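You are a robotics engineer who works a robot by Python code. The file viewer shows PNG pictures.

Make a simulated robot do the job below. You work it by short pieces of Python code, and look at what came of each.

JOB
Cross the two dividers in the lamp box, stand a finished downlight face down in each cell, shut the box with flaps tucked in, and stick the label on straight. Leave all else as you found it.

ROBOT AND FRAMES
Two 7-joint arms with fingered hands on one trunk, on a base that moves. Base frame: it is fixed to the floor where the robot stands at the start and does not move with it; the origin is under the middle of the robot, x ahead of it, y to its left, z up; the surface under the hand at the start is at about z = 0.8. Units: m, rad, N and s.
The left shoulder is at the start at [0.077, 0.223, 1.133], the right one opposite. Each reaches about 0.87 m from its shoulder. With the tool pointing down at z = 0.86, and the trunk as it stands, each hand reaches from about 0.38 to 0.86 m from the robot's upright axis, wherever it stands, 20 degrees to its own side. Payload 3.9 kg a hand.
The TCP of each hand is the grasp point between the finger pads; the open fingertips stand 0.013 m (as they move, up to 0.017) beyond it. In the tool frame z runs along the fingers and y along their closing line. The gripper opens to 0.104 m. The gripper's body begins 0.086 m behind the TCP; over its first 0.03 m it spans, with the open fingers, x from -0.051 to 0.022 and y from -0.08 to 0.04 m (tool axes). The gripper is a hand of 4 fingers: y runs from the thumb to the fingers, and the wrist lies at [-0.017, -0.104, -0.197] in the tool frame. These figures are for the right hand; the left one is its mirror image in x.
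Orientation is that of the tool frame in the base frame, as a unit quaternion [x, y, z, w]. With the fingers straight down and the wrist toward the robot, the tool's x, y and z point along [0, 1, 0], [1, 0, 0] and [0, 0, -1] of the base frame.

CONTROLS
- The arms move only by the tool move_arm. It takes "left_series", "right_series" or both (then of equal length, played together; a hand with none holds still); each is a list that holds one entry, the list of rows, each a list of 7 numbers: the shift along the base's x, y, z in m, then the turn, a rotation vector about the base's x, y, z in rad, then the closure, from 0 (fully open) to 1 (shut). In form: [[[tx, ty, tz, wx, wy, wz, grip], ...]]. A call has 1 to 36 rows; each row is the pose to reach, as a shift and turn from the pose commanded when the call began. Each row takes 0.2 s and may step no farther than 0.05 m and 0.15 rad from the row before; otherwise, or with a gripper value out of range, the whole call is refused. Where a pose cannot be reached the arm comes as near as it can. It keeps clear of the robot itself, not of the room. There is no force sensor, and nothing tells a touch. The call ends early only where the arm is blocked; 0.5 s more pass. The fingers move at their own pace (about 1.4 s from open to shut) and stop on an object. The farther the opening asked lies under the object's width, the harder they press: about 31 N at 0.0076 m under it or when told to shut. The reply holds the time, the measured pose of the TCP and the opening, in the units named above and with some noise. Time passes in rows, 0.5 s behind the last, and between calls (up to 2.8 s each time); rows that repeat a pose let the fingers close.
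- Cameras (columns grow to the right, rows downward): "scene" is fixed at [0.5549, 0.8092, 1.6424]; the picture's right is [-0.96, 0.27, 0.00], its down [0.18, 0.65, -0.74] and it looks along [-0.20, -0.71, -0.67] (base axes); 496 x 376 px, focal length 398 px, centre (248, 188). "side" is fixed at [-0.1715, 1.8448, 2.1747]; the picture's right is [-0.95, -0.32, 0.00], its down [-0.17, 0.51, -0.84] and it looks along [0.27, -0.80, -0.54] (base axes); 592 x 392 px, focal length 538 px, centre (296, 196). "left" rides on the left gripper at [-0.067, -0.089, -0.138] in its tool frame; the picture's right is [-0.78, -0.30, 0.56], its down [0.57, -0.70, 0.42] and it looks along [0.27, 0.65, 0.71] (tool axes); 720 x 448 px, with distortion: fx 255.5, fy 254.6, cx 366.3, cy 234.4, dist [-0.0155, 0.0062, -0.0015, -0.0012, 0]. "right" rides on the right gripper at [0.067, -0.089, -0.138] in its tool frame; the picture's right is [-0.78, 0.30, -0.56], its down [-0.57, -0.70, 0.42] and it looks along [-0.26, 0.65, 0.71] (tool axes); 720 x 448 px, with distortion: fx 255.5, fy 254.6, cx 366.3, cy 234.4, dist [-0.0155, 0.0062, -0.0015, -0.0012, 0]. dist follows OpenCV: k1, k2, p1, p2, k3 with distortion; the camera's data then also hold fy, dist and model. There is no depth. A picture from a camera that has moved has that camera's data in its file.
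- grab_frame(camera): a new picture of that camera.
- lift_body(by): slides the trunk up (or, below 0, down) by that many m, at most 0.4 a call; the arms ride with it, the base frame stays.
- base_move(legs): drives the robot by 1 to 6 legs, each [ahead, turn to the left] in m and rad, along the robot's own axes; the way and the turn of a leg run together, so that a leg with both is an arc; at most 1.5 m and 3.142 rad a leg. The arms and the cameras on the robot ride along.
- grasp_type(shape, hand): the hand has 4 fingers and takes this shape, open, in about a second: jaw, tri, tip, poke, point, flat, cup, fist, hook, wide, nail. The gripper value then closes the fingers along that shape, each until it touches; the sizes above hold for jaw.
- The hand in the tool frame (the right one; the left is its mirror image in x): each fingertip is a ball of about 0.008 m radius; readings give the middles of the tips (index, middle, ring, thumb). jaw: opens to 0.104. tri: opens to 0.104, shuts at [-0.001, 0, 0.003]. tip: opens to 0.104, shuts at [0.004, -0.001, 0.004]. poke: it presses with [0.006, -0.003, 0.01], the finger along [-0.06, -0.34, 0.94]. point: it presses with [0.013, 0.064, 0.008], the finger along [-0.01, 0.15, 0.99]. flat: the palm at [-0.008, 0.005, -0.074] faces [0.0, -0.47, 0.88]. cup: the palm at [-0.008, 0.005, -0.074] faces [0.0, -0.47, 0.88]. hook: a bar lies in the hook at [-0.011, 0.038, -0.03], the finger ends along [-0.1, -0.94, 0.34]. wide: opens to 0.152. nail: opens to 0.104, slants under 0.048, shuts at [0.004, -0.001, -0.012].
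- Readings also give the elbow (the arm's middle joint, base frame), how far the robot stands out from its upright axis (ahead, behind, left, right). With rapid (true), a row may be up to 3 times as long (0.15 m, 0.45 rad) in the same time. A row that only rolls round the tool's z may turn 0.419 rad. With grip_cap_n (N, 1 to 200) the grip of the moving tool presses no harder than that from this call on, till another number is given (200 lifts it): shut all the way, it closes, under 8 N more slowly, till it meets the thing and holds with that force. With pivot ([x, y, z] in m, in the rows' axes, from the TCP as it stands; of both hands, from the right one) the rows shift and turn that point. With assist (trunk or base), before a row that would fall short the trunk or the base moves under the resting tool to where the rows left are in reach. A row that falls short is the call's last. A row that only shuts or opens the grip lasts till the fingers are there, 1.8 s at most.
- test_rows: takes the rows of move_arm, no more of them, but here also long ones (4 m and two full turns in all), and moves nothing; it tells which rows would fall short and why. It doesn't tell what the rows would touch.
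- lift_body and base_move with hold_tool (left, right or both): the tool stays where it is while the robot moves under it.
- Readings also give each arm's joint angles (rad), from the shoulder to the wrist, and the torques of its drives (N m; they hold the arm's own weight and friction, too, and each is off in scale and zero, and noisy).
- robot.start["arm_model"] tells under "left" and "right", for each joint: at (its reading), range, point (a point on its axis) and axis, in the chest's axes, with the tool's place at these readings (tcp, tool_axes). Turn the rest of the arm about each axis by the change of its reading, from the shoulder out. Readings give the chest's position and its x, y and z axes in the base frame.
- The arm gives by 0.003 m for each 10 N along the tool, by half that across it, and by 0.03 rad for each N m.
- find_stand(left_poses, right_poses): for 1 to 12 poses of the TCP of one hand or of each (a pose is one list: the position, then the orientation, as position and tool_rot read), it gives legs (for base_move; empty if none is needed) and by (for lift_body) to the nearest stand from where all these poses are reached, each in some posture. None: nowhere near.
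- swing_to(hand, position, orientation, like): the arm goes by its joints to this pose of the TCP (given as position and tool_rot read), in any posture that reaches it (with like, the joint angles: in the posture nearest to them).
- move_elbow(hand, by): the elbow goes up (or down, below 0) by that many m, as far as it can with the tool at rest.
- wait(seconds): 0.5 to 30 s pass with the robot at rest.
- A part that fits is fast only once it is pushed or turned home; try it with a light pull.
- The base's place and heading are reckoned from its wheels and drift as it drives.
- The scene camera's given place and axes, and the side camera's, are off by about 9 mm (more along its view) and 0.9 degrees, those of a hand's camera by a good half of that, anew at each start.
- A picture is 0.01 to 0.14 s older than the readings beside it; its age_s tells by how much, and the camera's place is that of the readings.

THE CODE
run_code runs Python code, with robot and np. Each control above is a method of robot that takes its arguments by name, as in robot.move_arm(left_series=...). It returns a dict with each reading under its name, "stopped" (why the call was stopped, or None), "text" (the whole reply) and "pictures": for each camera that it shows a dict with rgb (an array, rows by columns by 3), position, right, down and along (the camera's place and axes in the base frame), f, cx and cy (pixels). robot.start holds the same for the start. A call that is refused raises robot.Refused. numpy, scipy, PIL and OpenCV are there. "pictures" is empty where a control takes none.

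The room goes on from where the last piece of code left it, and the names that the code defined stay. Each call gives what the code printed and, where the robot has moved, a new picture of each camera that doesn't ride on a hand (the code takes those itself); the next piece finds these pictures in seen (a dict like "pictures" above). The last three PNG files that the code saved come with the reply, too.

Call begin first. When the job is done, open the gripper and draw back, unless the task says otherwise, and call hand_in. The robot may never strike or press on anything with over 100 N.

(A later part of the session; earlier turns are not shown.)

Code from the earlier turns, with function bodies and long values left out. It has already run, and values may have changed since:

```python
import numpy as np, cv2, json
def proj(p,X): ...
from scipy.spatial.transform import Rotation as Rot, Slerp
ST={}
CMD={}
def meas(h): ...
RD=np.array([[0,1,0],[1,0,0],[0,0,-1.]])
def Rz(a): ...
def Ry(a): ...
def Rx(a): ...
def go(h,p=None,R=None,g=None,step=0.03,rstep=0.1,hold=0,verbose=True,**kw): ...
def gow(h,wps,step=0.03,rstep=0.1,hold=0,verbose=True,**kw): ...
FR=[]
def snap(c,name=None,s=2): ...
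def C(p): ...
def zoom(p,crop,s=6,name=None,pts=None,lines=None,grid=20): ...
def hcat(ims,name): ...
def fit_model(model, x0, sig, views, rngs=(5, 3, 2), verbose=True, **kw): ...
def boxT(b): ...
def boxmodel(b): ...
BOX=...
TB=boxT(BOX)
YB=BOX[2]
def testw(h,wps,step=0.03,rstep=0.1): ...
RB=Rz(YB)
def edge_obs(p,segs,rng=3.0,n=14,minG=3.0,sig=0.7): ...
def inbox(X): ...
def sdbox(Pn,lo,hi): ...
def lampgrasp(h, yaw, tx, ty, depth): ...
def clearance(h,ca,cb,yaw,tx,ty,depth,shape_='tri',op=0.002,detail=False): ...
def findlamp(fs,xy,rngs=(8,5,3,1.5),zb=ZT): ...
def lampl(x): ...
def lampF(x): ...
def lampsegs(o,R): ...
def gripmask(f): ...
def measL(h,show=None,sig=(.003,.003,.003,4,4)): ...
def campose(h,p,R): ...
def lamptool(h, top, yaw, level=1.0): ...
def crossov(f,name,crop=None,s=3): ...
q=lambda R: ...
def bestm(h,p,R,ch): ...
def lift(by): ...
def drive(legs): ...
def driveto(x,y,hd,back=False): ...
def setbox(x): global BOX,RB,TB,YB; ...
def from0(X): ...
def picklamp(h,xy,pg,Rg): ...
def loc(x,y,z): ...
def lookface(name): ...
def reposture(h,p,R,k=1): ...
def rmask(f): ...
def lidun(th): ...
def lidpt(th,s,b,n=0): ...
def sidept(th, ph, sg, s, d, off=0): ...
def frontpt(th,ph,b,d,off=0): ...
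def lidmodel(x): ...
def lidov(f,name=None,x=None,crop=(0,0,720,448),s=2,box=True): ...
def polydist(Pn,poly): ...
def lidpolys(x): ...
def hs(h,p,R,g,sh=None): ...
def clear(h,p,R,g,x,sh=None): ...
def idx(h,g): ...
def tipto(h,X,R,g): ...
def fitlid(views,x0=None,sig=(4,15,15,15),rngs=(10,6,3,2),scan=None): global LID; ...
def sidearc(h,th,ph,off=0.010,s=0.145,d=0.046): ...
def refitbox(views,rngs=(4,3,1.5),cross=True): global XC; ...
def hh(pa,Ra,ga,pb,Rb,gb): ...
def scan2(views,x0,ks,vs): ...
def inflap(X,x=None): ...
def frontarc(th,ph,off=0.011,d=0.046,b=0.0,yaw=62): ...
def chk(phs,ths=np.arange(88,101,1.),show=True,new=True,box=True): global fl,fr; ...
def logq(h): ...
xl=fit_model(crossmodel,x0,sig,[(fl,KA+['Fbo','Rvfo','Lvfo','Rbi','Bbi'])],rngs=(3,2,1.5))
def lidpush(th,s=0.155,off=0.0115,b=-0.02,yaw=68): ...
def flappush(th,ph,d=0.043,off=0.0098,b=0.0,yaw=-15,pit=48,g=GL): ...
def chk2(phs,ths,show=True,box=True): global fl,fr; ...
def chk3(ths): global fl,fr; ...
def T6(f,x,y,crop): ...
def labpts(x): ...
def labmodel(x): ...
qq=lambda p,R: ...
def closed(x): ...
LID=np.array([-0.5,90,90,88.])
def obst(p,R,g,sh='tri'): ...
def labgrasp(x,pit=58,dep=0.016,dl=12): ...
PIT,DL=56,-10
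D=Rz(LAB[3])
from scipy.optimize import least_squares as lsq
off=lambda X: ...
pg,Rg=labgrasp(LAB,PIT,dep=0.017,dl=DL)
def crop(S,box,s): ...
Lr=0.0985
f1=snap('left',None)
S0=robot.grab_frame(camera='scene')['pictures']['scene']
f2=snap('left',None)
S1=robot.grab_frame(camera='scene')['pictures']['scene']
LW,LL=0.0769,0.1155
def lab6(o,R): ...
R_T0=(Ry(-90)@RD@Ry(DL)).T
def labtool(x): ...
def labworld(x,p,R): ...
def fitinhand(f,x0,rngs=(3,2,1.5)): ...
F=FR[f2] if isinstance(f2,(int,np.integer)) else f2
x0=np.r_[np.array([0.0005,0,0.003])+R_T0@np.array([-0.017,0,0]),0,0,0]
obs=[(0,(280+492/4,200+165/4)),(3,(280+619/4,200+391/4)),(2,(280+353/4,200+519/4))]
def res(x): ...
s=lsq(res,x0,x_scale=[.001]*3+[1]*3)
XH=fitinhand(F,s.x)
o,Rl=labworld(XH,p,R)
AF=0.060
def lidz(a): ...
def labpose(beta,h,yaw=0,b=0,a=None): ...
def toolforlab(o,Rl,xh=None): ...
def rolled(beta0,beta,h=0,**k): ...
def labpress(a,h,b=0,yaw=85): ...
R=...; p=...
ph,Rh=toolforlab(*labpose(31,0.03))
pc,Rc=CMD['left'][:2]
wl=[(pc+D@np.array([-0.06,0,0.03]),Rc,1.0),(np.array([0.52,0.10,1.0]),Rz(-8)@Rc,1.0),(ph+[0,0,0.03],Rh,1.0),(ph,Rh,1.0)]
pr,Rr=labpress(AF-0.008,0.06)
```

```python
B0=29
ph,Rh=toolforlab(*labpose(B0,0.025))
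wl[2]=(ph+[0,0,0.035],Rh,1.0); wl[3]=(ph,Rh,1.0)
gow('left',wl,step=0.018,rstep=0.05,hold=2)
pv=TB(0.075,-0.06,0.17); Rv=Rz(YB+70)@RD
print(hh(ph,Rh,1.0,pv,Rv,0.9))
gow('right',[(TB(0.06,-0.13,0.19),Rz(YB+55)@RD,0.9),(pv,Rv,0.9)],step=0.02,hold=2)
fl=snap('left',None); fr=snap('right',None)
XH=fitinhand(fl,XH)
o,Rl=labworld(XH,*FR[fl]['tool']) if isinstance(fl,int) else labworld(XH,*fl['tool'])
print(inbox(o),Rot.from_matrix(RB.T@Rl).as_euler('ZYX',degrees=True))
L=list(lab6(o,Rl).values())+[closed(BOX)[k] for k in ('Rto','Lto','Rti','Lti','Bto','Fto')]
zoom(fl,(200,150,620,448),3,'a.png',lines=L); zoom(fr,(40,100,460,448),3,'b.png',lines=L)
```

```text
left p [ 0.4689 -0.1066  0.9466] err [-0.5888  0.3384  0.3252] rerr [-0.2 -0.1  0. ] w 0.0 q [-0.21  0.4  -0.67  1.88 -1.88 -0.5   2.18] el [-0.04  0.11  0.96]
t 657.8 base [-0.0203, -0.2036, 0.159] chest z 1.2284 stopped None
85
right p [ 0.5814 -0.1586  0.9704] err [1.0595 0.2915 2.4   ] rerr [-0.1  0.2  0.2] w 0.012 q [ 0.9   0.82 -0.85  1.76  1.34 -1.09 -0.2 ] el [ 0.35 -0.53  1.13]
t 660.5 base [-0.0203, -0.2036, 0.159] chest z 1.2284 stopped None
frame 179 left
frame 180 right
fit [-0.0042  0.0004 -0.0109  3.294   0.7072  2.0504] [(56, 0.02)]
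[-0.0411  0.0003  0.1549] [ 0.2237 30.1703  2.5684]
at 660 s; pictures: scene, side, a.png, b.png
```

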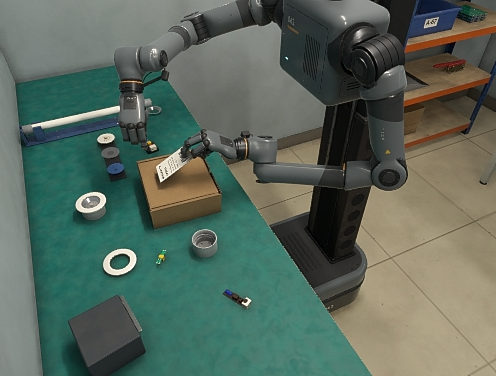

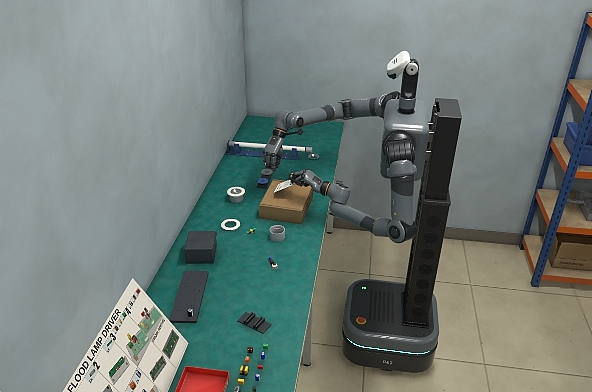

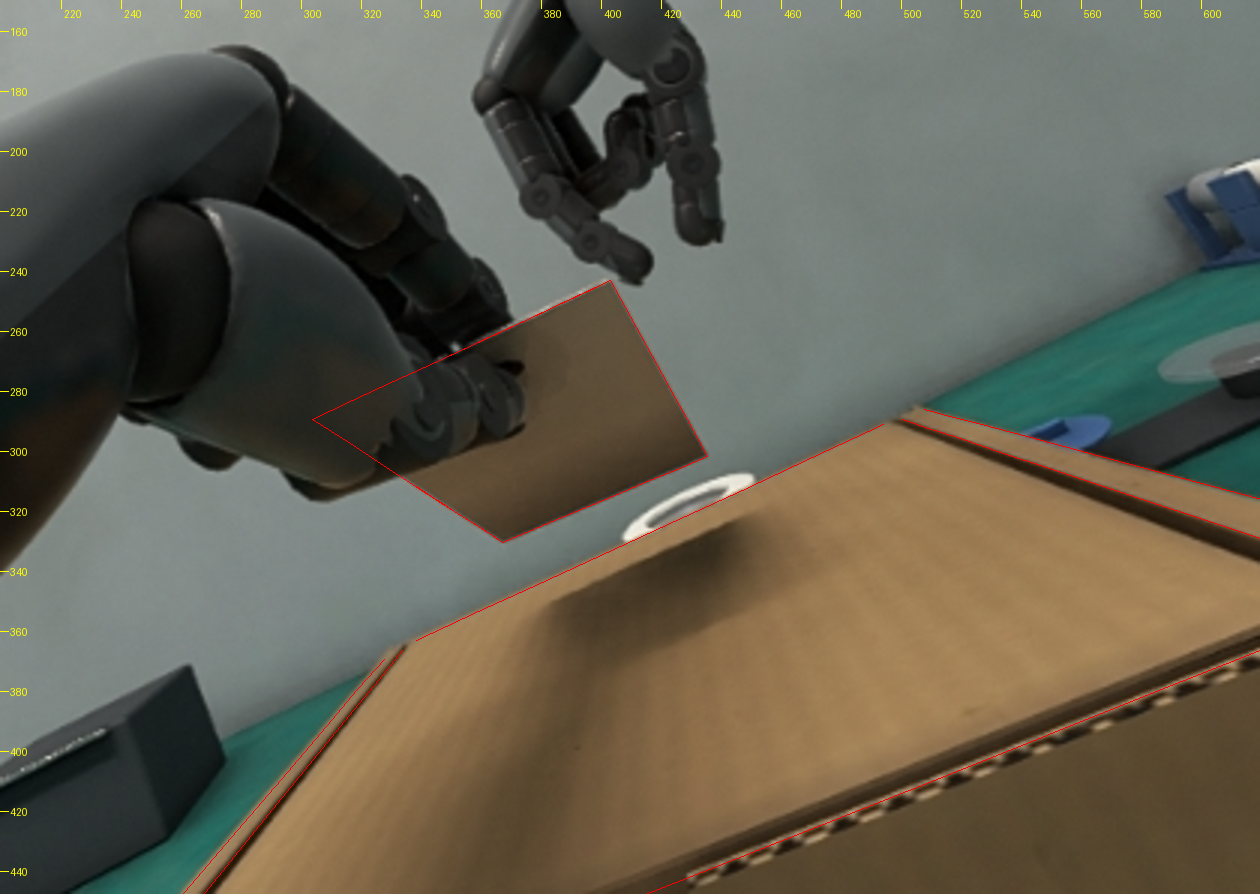

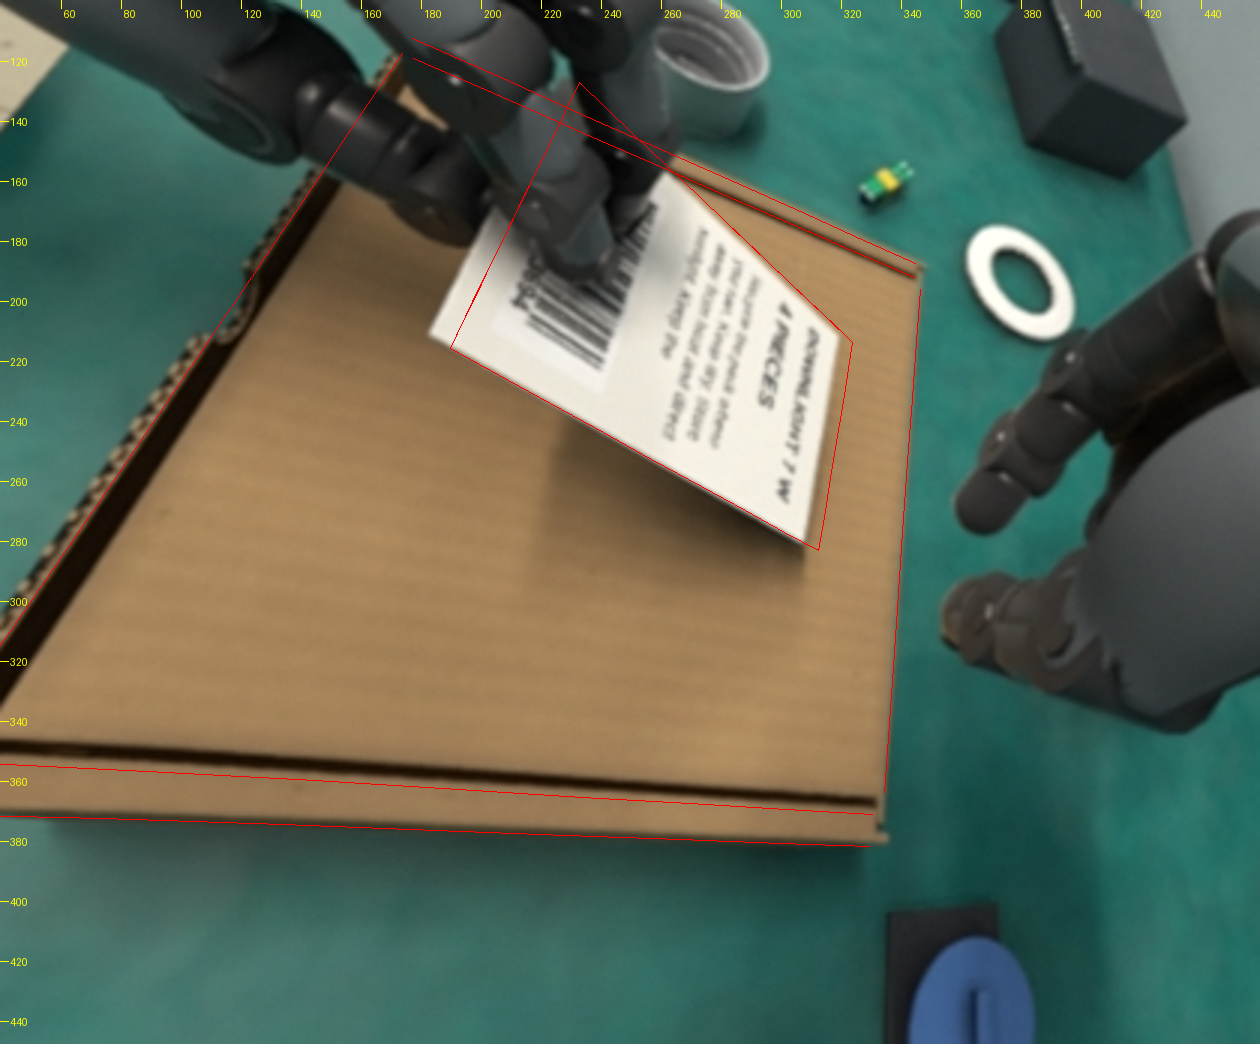

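```python
print(ST['left_fingertips'])
NOM=np.full((448,720),255,np.uint8)
def getF(f): return FR[f] if isinstance(f,(int,np.integer)) else f
def labB(x):
    # label pose in box axes: near mid a,b,z; yaw,pitch,roll
    return TB(*x[:3]),RB@Rot.from_euler('ZYX',x[3:6],degrees=True).as_matrix()
def closed(x):
    b=BOX.copy(); b[:3]=x[:3]; b[5]=x[3] if len(x)>3 and x[3]<0.1 else BOX[5]; M=boxmodel(b); T=boxT(b)
    M['Bto']=(T(0.098,-0.10,b[5]+0.001),T(0.098,0.10,b[5]+0.001)); M['Lto2']=(T(0.03,0.1145,b[5]),T(0.095,0.1145,b[5])); return M
F=getF(fr)
xb=fit_model(closed,np.r_[BOX[:3],0.0717],[.005,.005,1,.002],[(F,['Rto','Lto2','Bto'])],rngs=(4,2,1.5))
x0=np.r_[inbox(o),Rot.from_matrix(RB.T@Rl).as_euler('ZYX',degrees=True)]; x0[0]-=0.004
M0=lambda x: (lambda M:{**M,'l2':(M['l'][1],M['l'][1]+(M['l'][0]-M['l'][1])*0.6),'n2':(M['n'][0],M['n'][0]+(M['n'][1]-M['n'][0])*0.35)})(lab6(*labB(x)))
xr=fit_model(M0,x0,[.005,.005,.003,3,3,3],[(F,['r','f','l2','n2'])],rngs=(4,2,1.5))
print('right cam: skew',xr[3]+YB-xb[2])
zoom(F,(40,100,460,448),3,'b.png',lines=list(lab6(*labB(xr)).values())+[closed(xb)[k] for k in ('Rto','Lto','Rti','Lti','Bto')])
Fl=getF(fl)
xbl=fit_model(closed,np.r_[BOX[:3],0.0717],[.005,.005,1,.002],[(Fl,['Rto','Rti','Lto','Bto'])],rngs=(2,1.5))
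print('left cam: skew',x0[3]+YB-xbl[2])
```

```text
[[-0.0072, 0.0053, 0.0027], [0.0108, 0.0066, 0.0025], [0.0294, -0.0036, -0.0642], [0.0003, -0.0059, 0.0015]]
fit [ 0.504  -0.1042  5.2467  0.0641] [(42, 0.05)]
fit [-0.0452  0.0016  0.1552  0.3026 30.9519  2.325 ] [(50, 0.03)]
right cam: skew 0.3000443258647154
fit [ 0.4985 -0.1055  5.0875  0.0723] [(52, 0.06)]
left cam: skew 0.38036506091621725
at 660 s; pictures: b.png
```

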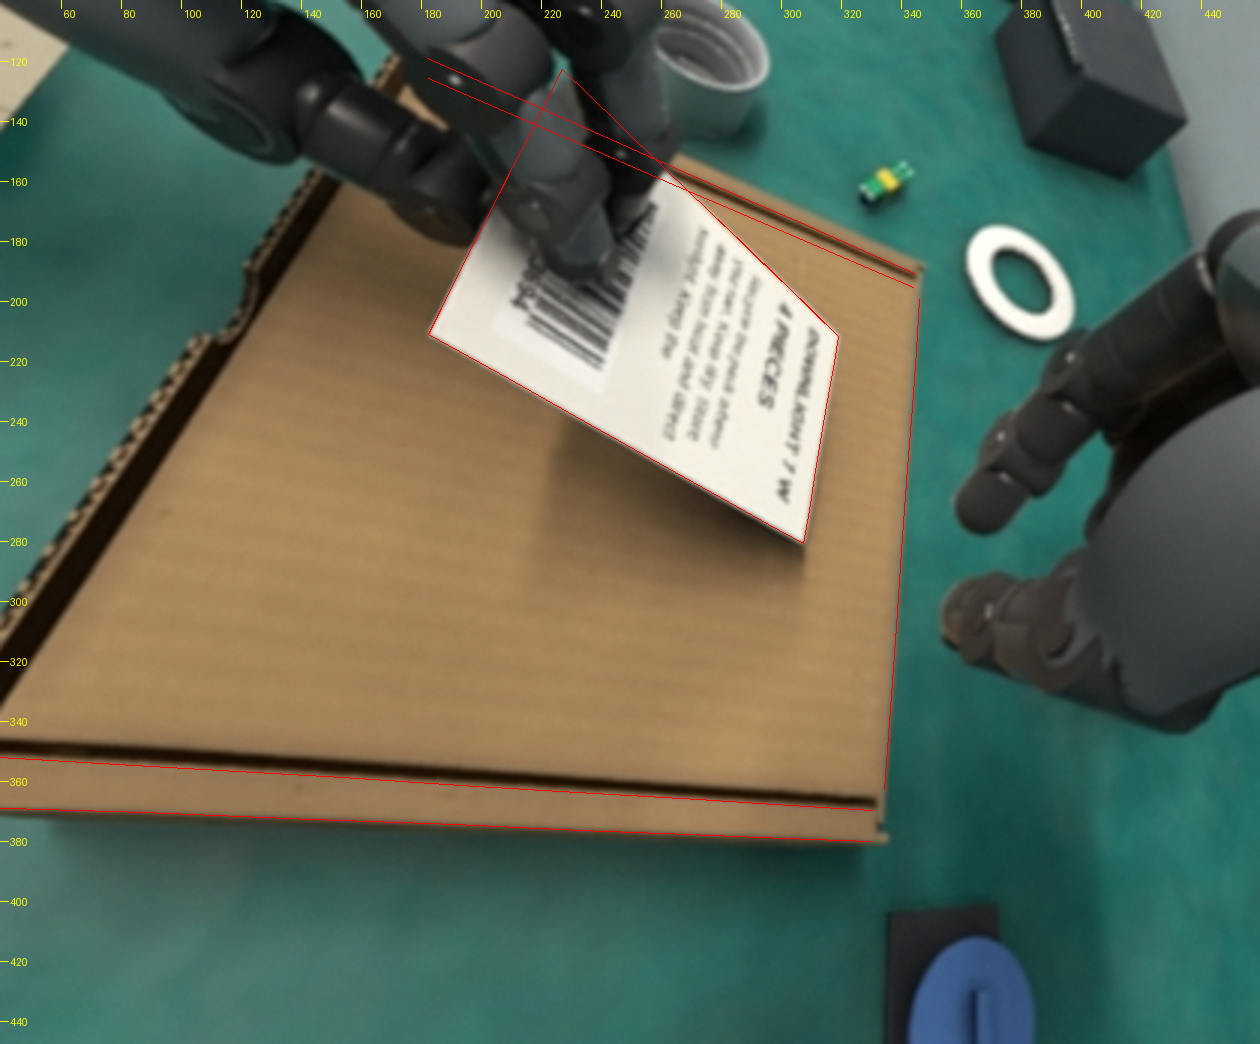

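```python
def look(show=True,rt=True):
    global XH,fl,fr,xl,xr
    fl=snap('left',None); XH=fitinhand(fl,XH,rngs=(4,2,1.5))
    o,Rl=labworld(XH,*getF(fl)['tool']); xl=np.r_[inbox(o),Rot.from_matrix(RB.T@Rl).as_euler('ZYX',degrees=True)]
    M=lab6(o,Rl); print('left cam',xl,'far corners',inbox(M['f'][0]),inbox(M['f'][1]),ST['left_fingertips'])
    L=[closed(BOX)[k] for k in ('Rto','Lto','Rti','Lti','Bto')]
    if show: zoom(fl,(260,190,560,400),4,'a.png',lines=list(M.values())+L)
    if rt:
        fr=snap('right',None); x0=xl.copy(); x0[0]-=0.004; x0[1]+=0.001
        xr=fit_model(M0,x0,[.005,.005,.003,3,3,3],[(getF(fr),['r','f','l2','n2'])],rngs=(4,2,1.5))
        if show: zoom(fr,(40,100,460,448),3,'b.png',lines=list(lab6(*labB(xr)).values())+L)
p,R=toolforlab(*labpose(30,0.012,yaw=-0.1))
gow('left',[(p,R,1.0),(p-[0,0,0.009],R,1.0)],step=0.004,rstep=0.02,hold=2)
look()
```

```text
left p [ 0.4706 -0.105   0.9255] err [ 0.7532  1.7648 -0.0558] rerr [ 0.2 -0.   0.1] w 0.0 q [-0.19  0.41 -0.69  1.82 -1.93 -0.56  2.29] el [-0.03  0.12  0.96]
t 662.1 base [-0.0203, -0.2036, 0.159] chest z 1.227 stopped None
frame 181 left
fit [-0.004  -0.     -0.0111  3.1889  1.0706  1.9518] [(56, 0.02)]
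left cam [-0.0395  0.0021  0.1333 -0.0728 30.3087  0.0412] far corners [0.0602 0.0404 0.075 ] [ 0.0601 -0.0365  0.075 ] [[-0.0072, 0.0053, 0.0027], [0.0108, 0.0066, 0.0025], [0.0294, -0.0036, -0.0642], [0.0003, -0.0059, 0.0015]]
frame 182 right
fit [-0.0449  0.0028  0.1343  0.0806 30.988   0.148 ] [(50, 0.04)]
at 662 s; pictures: scene, side, a.png, b.png
```

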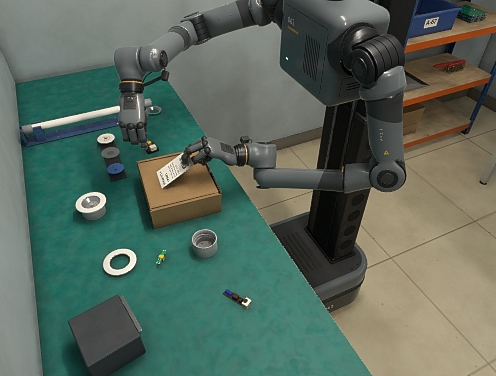

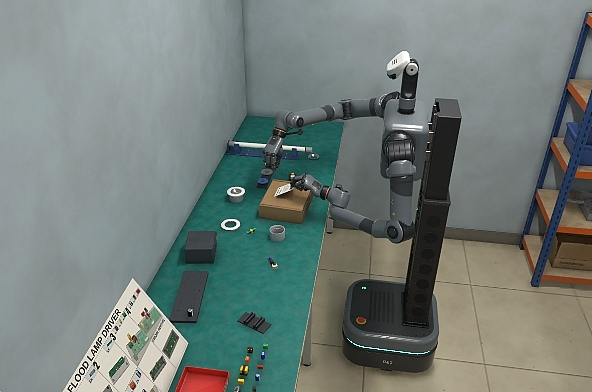

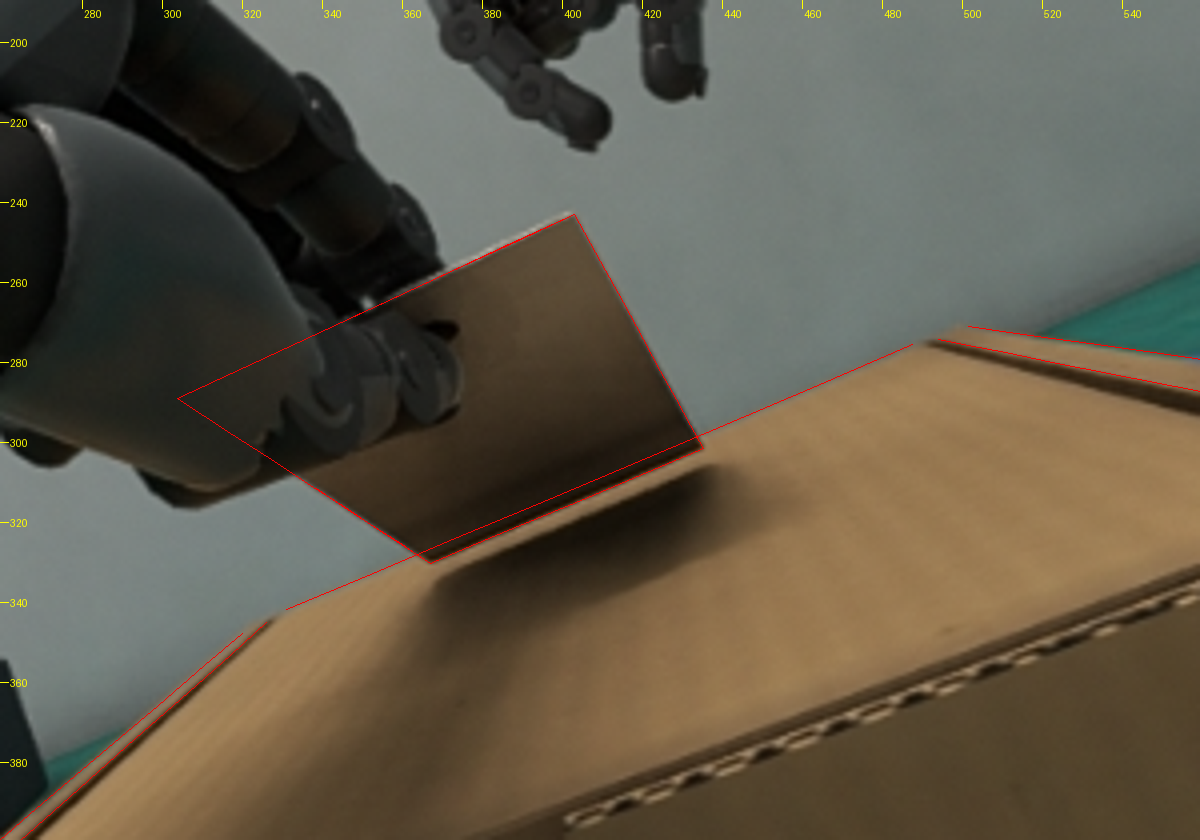

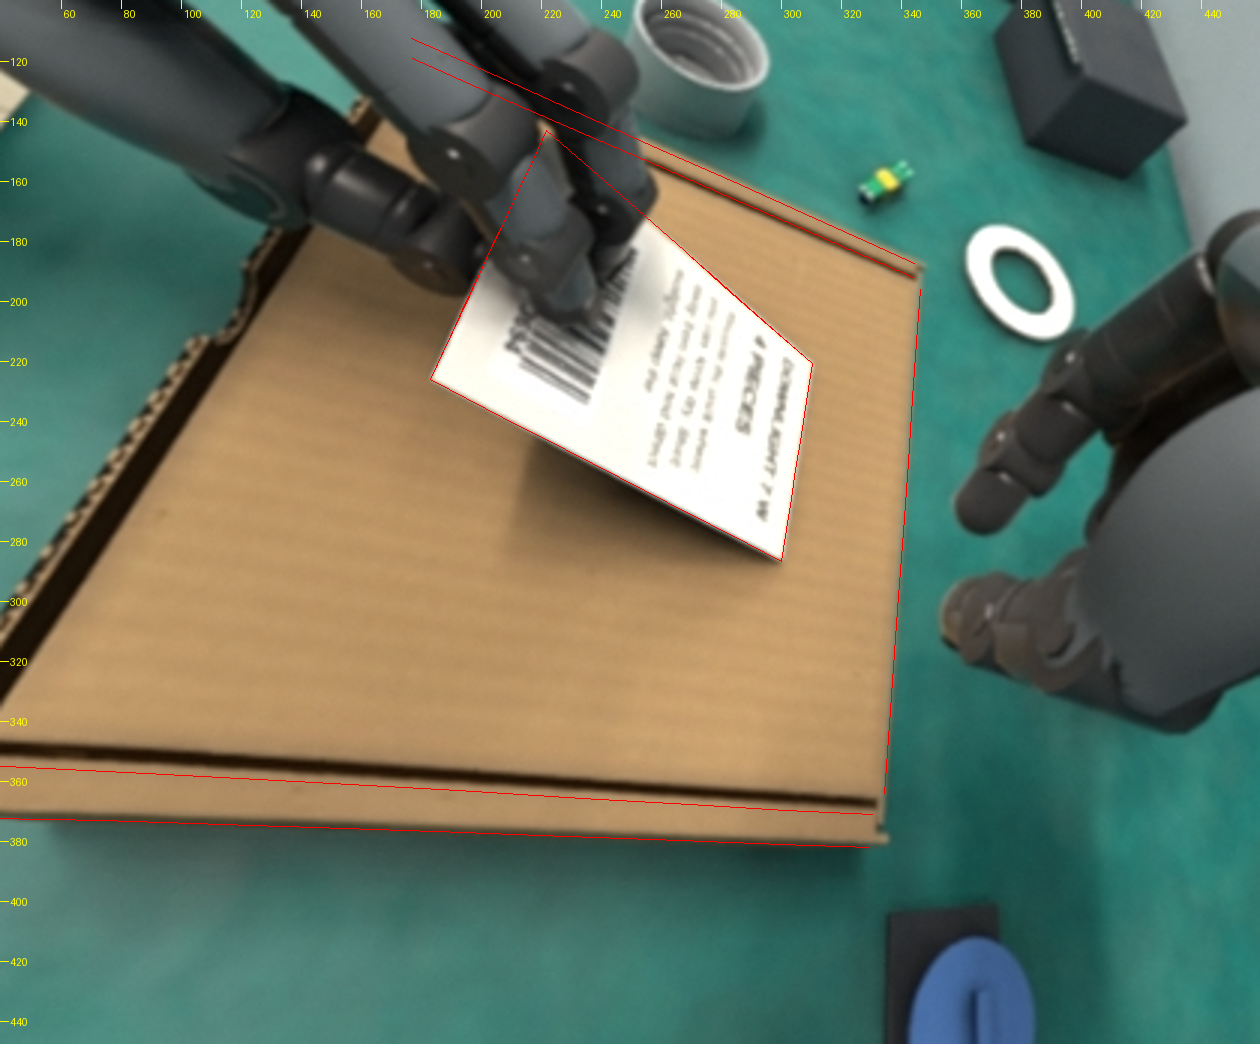

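```python
P0=CMD['left'][0]-[0,0,0.0035]+RB@np.array([0,-0.001,0]); R0=CMD['left'][1].copy(); Lp=LL-0.0145
def arcp(beta,b0=30.3): return P0+RB@np.array([-Lp*(np.cos(np.radians(beta))-np.cos(np.radians(b0))),0,Lp*(np.sin(np.radians(beta))-np.sin(np.radians(b0)))])
gow('left',[(P0,R0,1.0)]+[(arcp(b),R0,1.0) for b in (27,24,21)],step=0.003,hold=2)
XH[4]-=9
look()
```

```text
left p [ 0.4641 -0.1071  0.907 ] err [ 1.2208  1.3085 -0.2937] rerr [ 0.2  0.  -0.1] w 0.0 q [-0.18  0.44 -0.72  1.78 -1.97 -0.61  2.35] el [-0.03  0.13  0.96]
t 664.2 base [-0.0203, -0.2036, 0.159] chest z 1.2271 stopped None
frame 183 left
fit [ -0.0039  -0.0077  -0.0185   2.6786 -11.6345   2.264 ] [(56, 0.24)]
left cam [-0.0562  0.0019  0.1116  0.5144 17.6855 -0.3477] far corners [0.0534 0.0413 0.0763] [ 0.0542 -0.0355  0.0767] [[-0.0072, 0.0053, 0.0027], [0.0108, 0.0066, 0.0025], [0.0294, -0.0036, -0.0642], [0.0003, -0.0059, 0.0015]]
frame 184 right
fit [-0.0574  0.0014  0.1141 -1.3468 18.0103 -2.1117] [(43, 0.03)]
at 664 s; pictures: scene, side, a.png, b.png
```

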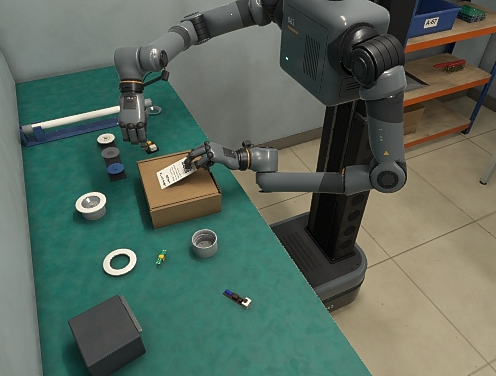

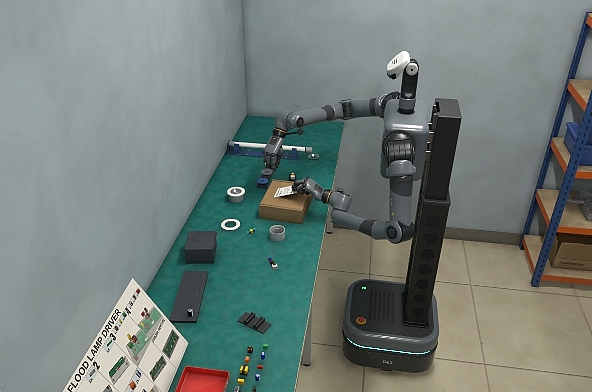

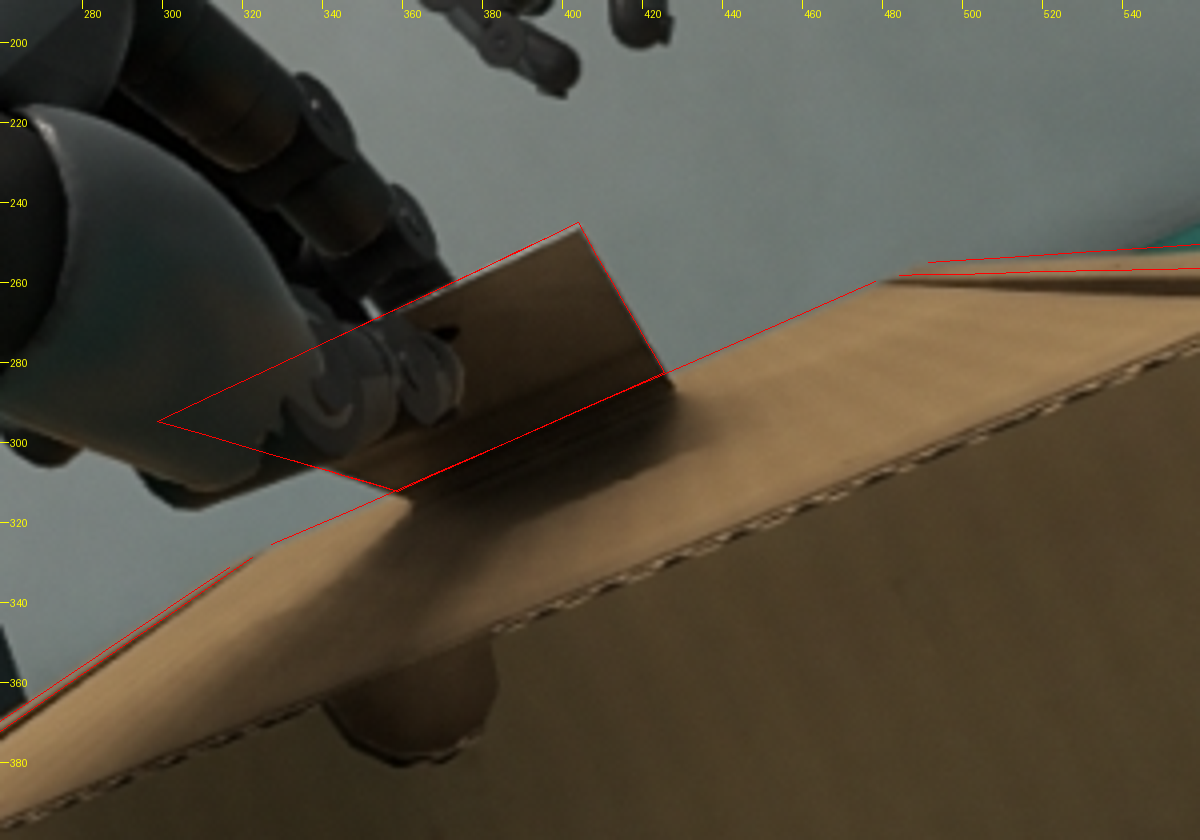

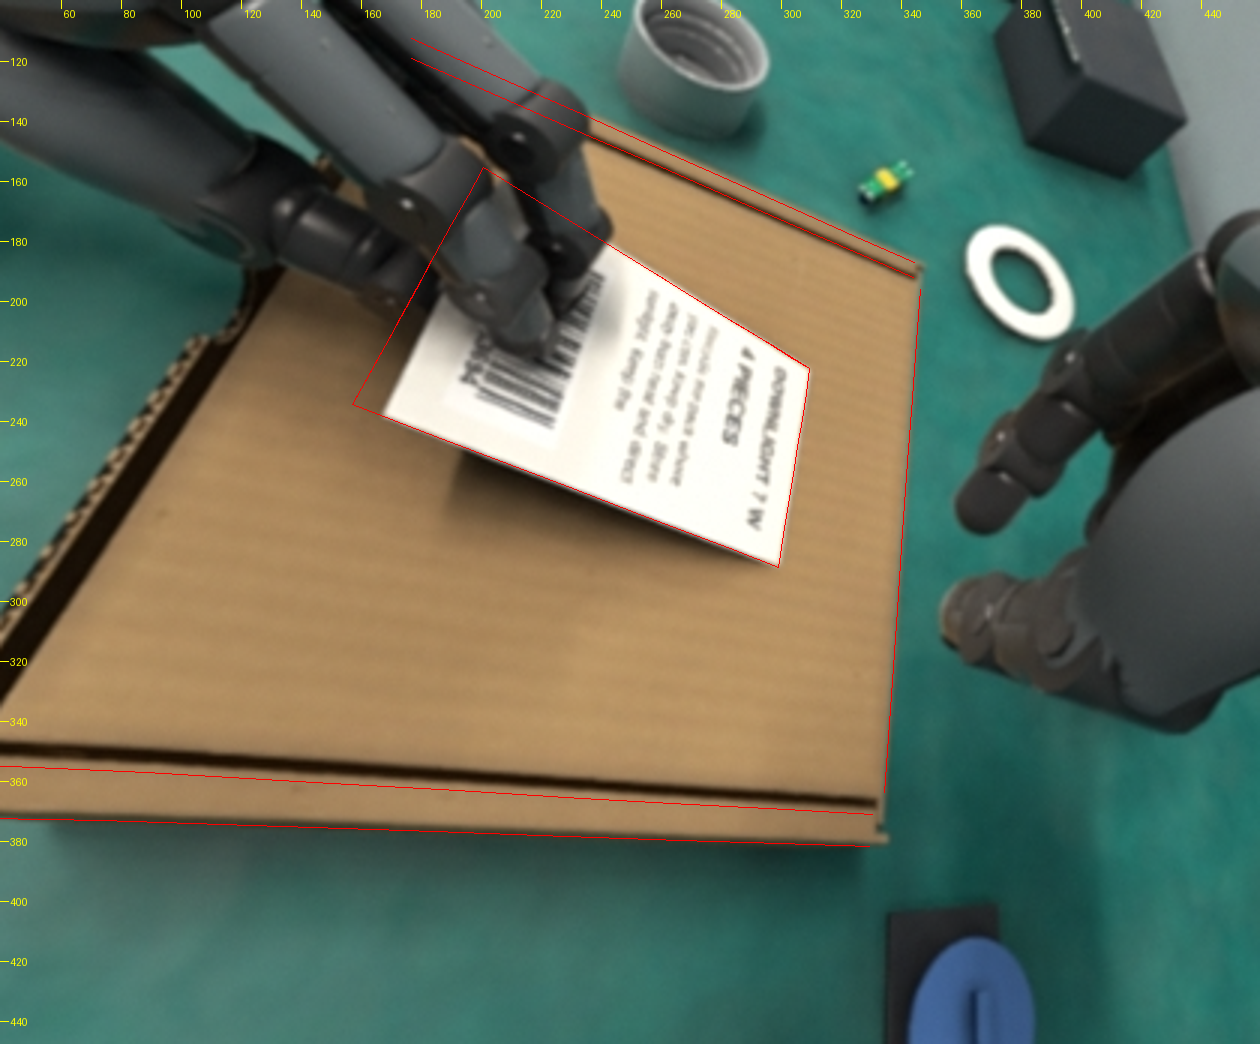

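```python
gow('left',[(arcp(b),R0,1.0) for b in (18,15.5,13)],step=0.003,hold=2)
print(clear('left',*CMD['left'][:2],1.0,LID))
def labF(x):
    # far mid a,b,z; yaw,pitch,roll in box axes
    Rl=RB@Rot.from_euler('ZYX',x[3:6],degrees=True).as_matrix(); return TB(*x[:3])-Rl@np.array([LL,0,0]),Rl
def MF(x):
    M=lab6(*labF(x)); M['l2']=(M['l'][1],M['l'][1]+(M['l'][0]-M['l'][1])*0.55); M['n2']=(M['n'][0],M['n'][0]+(M['n'][1]-M['n'][0])*0.35); return M
XF=np.array([0.054,0.003,0.072,0,13,0])
def lookR(ks=('r','f','l2','n2'),name='b.png',betas=np.arange(-2,22,1.),crop=(100,130,400,380),s=4):
    global XF,fr
    fr=snap('right',None); F=getF(fr); best=(-1,None)
    for be in betas:
        for da in (-0.003,0,0.003):
            y=XF.copy(); y[4]=be; y[0]+=da; M=MF(y); sc=sum(min(o[4],60) for o in edge_obs(F,[(k,M[k]) for k in ks],2.0,n=6))
            if sc>best[0]: best=(sc,y)
    XF=fit_model(MF,best[1],[.004,.004,.002,2,2,1],[(F,list(ks))],rngs=(3,2,1.5))
    zoom(F,crop,s,name,lines=list(lab6(*labF(XF)).values()))
lookR()
fl=snap('left',None); zoom(fl,(260,190,560,400),4,'a.png')
```

```text
left p [ 0.4583 -0.1082  0.8941] err [-0.4767  0.585   0.2814] rerr [ 0.2 -0.   0.1] w 0.0 q [-0.17  0.45 -0.74  1.74 -1.99 -0.65  2.39] el [-0.03  0.13  0.96]
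t 665.9 base [-0.0203, -0.2036, 0.159] chest z 1.2271 stopped None
{'lid': 6, 'L': 64, 'R': 88, 'F': 8, 'box': 6, 'table': 43}
frame 185 right
fit [ 0.0543  0.0019  0.0707 -0.1166 12.0438 -0.1679] [(50, 0.03)]
frame 186 left
at 666 s; pictures: scene, side, b.png, a.png
```

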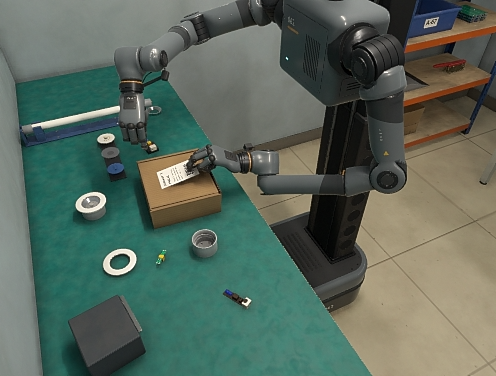

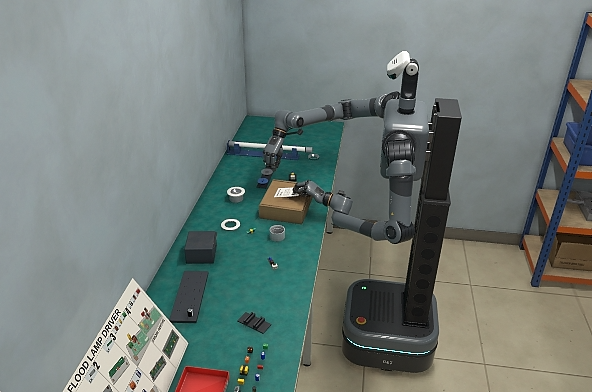

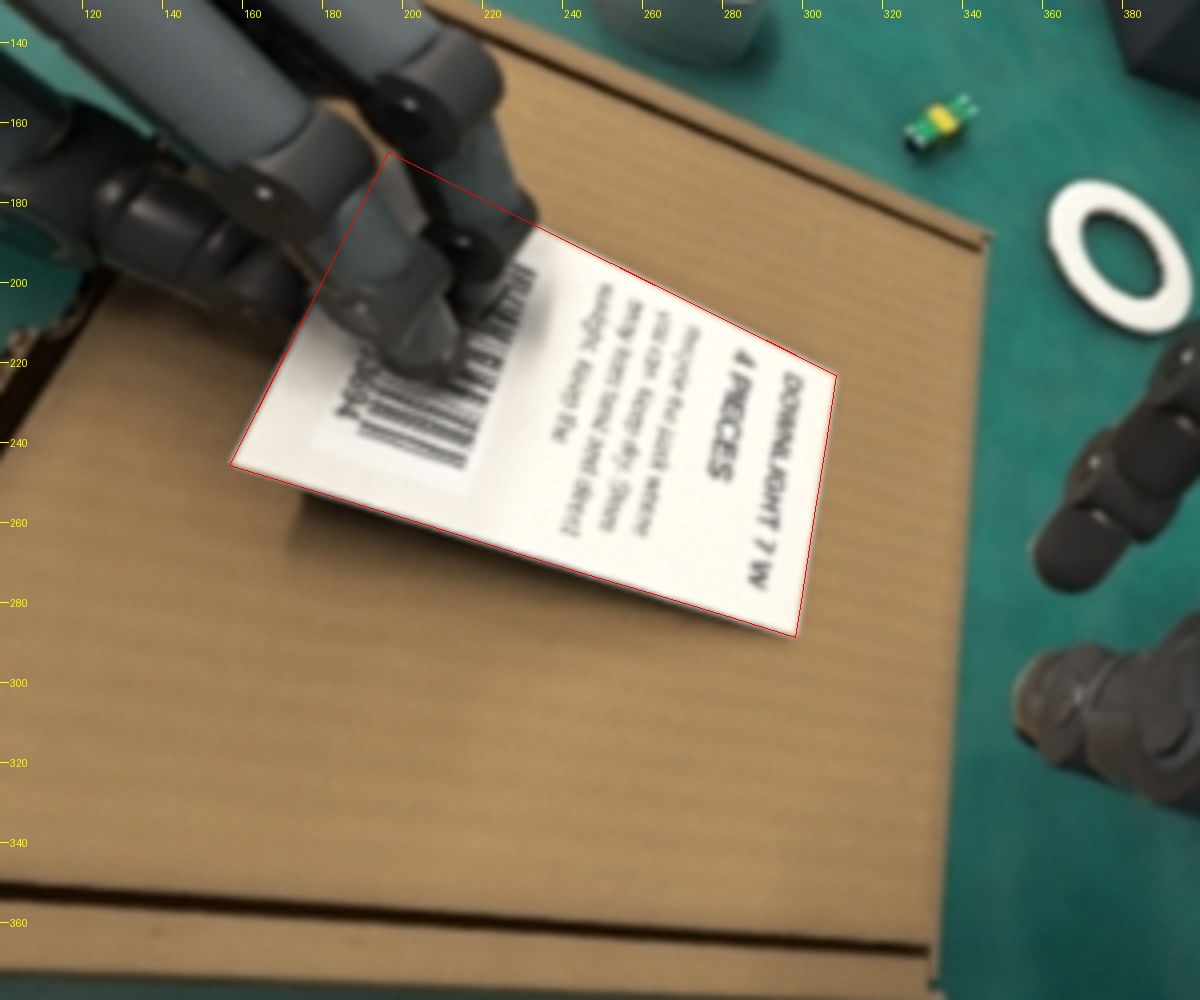

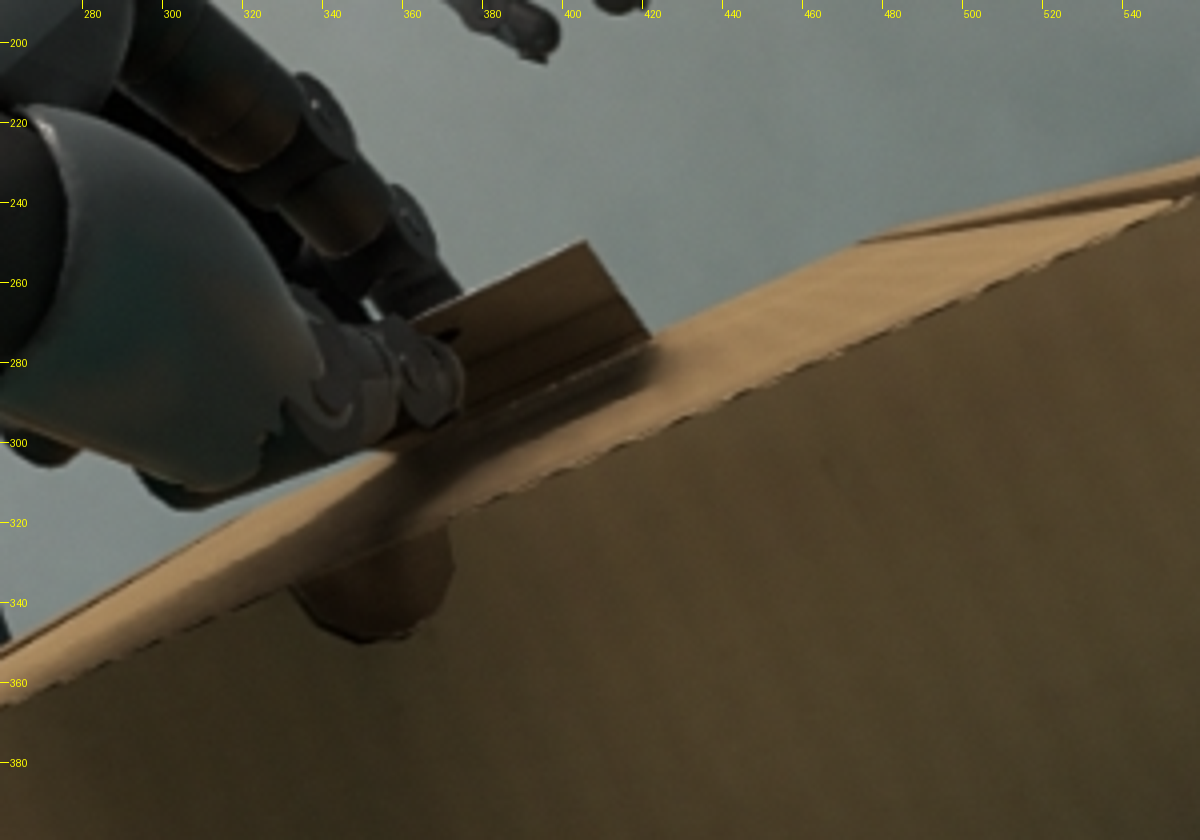

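```python
print(ST['right_fingertips'])
RP=Rz(YB+78)@RD
IR=np.array(ST['right_fingertips'][0])
def rtip(a,b,z): return TB(a,b,z)-RP@IR
a0=XF[0]-0.007
gow('right',[(rtip(a0+0.01,0.0,0.125),RP,0.9),(rtip(a0,0.002,0.096),RP,0.9)],step=0.01,hold=2)
print(hh(*CMD['left'][:2],1.0,*CMD['right'][:2],0.9))
def MF(x):
    M=lab6(*labF(x)); M['l2']=(M['l'][1]+(M['l'][0]-M['l'][1])*0.25,M['l'][1]+(M['l'][0]-M['l'][1])*0.6); M['n2']=(M['n'][0],M['n'][0]+(M['n'][1]-M['n'][0])*0.35)
    M['f2']=(M['r'][0],M['r'][0]+(M['f'][0]-M['r'][0])*0.15); return M
getF(fr)
lookR(ks=('r','l2','n2','f2'),betas=[11,12,13],crop=(150,130,450,400))
pm,Rm=meas('right'); print('index',inbox(pm+Rm@np.array(ST['right_fingertips'][0])),'thumb',inbox(pm+Rm@np.array(ST['right_fingertips'][3])))
fl=snap('left',None); zoom(fl,(340,190,460,300),8,'a.png')
```

```text
[[0.0073, 0.0116, 0.0033], [-0.0103, -0.0046, -0.0461], [-0.0302, -0.008, -0.0544], [-0.0004, -0.0136, 0.003]]
right p [ 0.5533 -0.1115  0.8991] err [0.3728 0.5653 1.8   ] rerr [-0.2  0.5 -0. ] w 0.012 q [ 0.87  0.67 -0.95  1.66  1.29 -1.02 -0.32] el [ 0.34 -0.5   1.1 ]
t 668.8 base [-0.0203, -0.2036, 0.159] chest z 1.2271 stopped None
60
frame 187 right
fit [ 0.055   0.0002  0.0719 -0.1265 12.247  -0.2932] [(36, 0.01)]
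index [0.0476 0.0025 0.0978] thumb [ 0.0499 -0.0237  0.0982]
frame 188 left
at 669 s; pictures: scene, side, b.png, a.png
```

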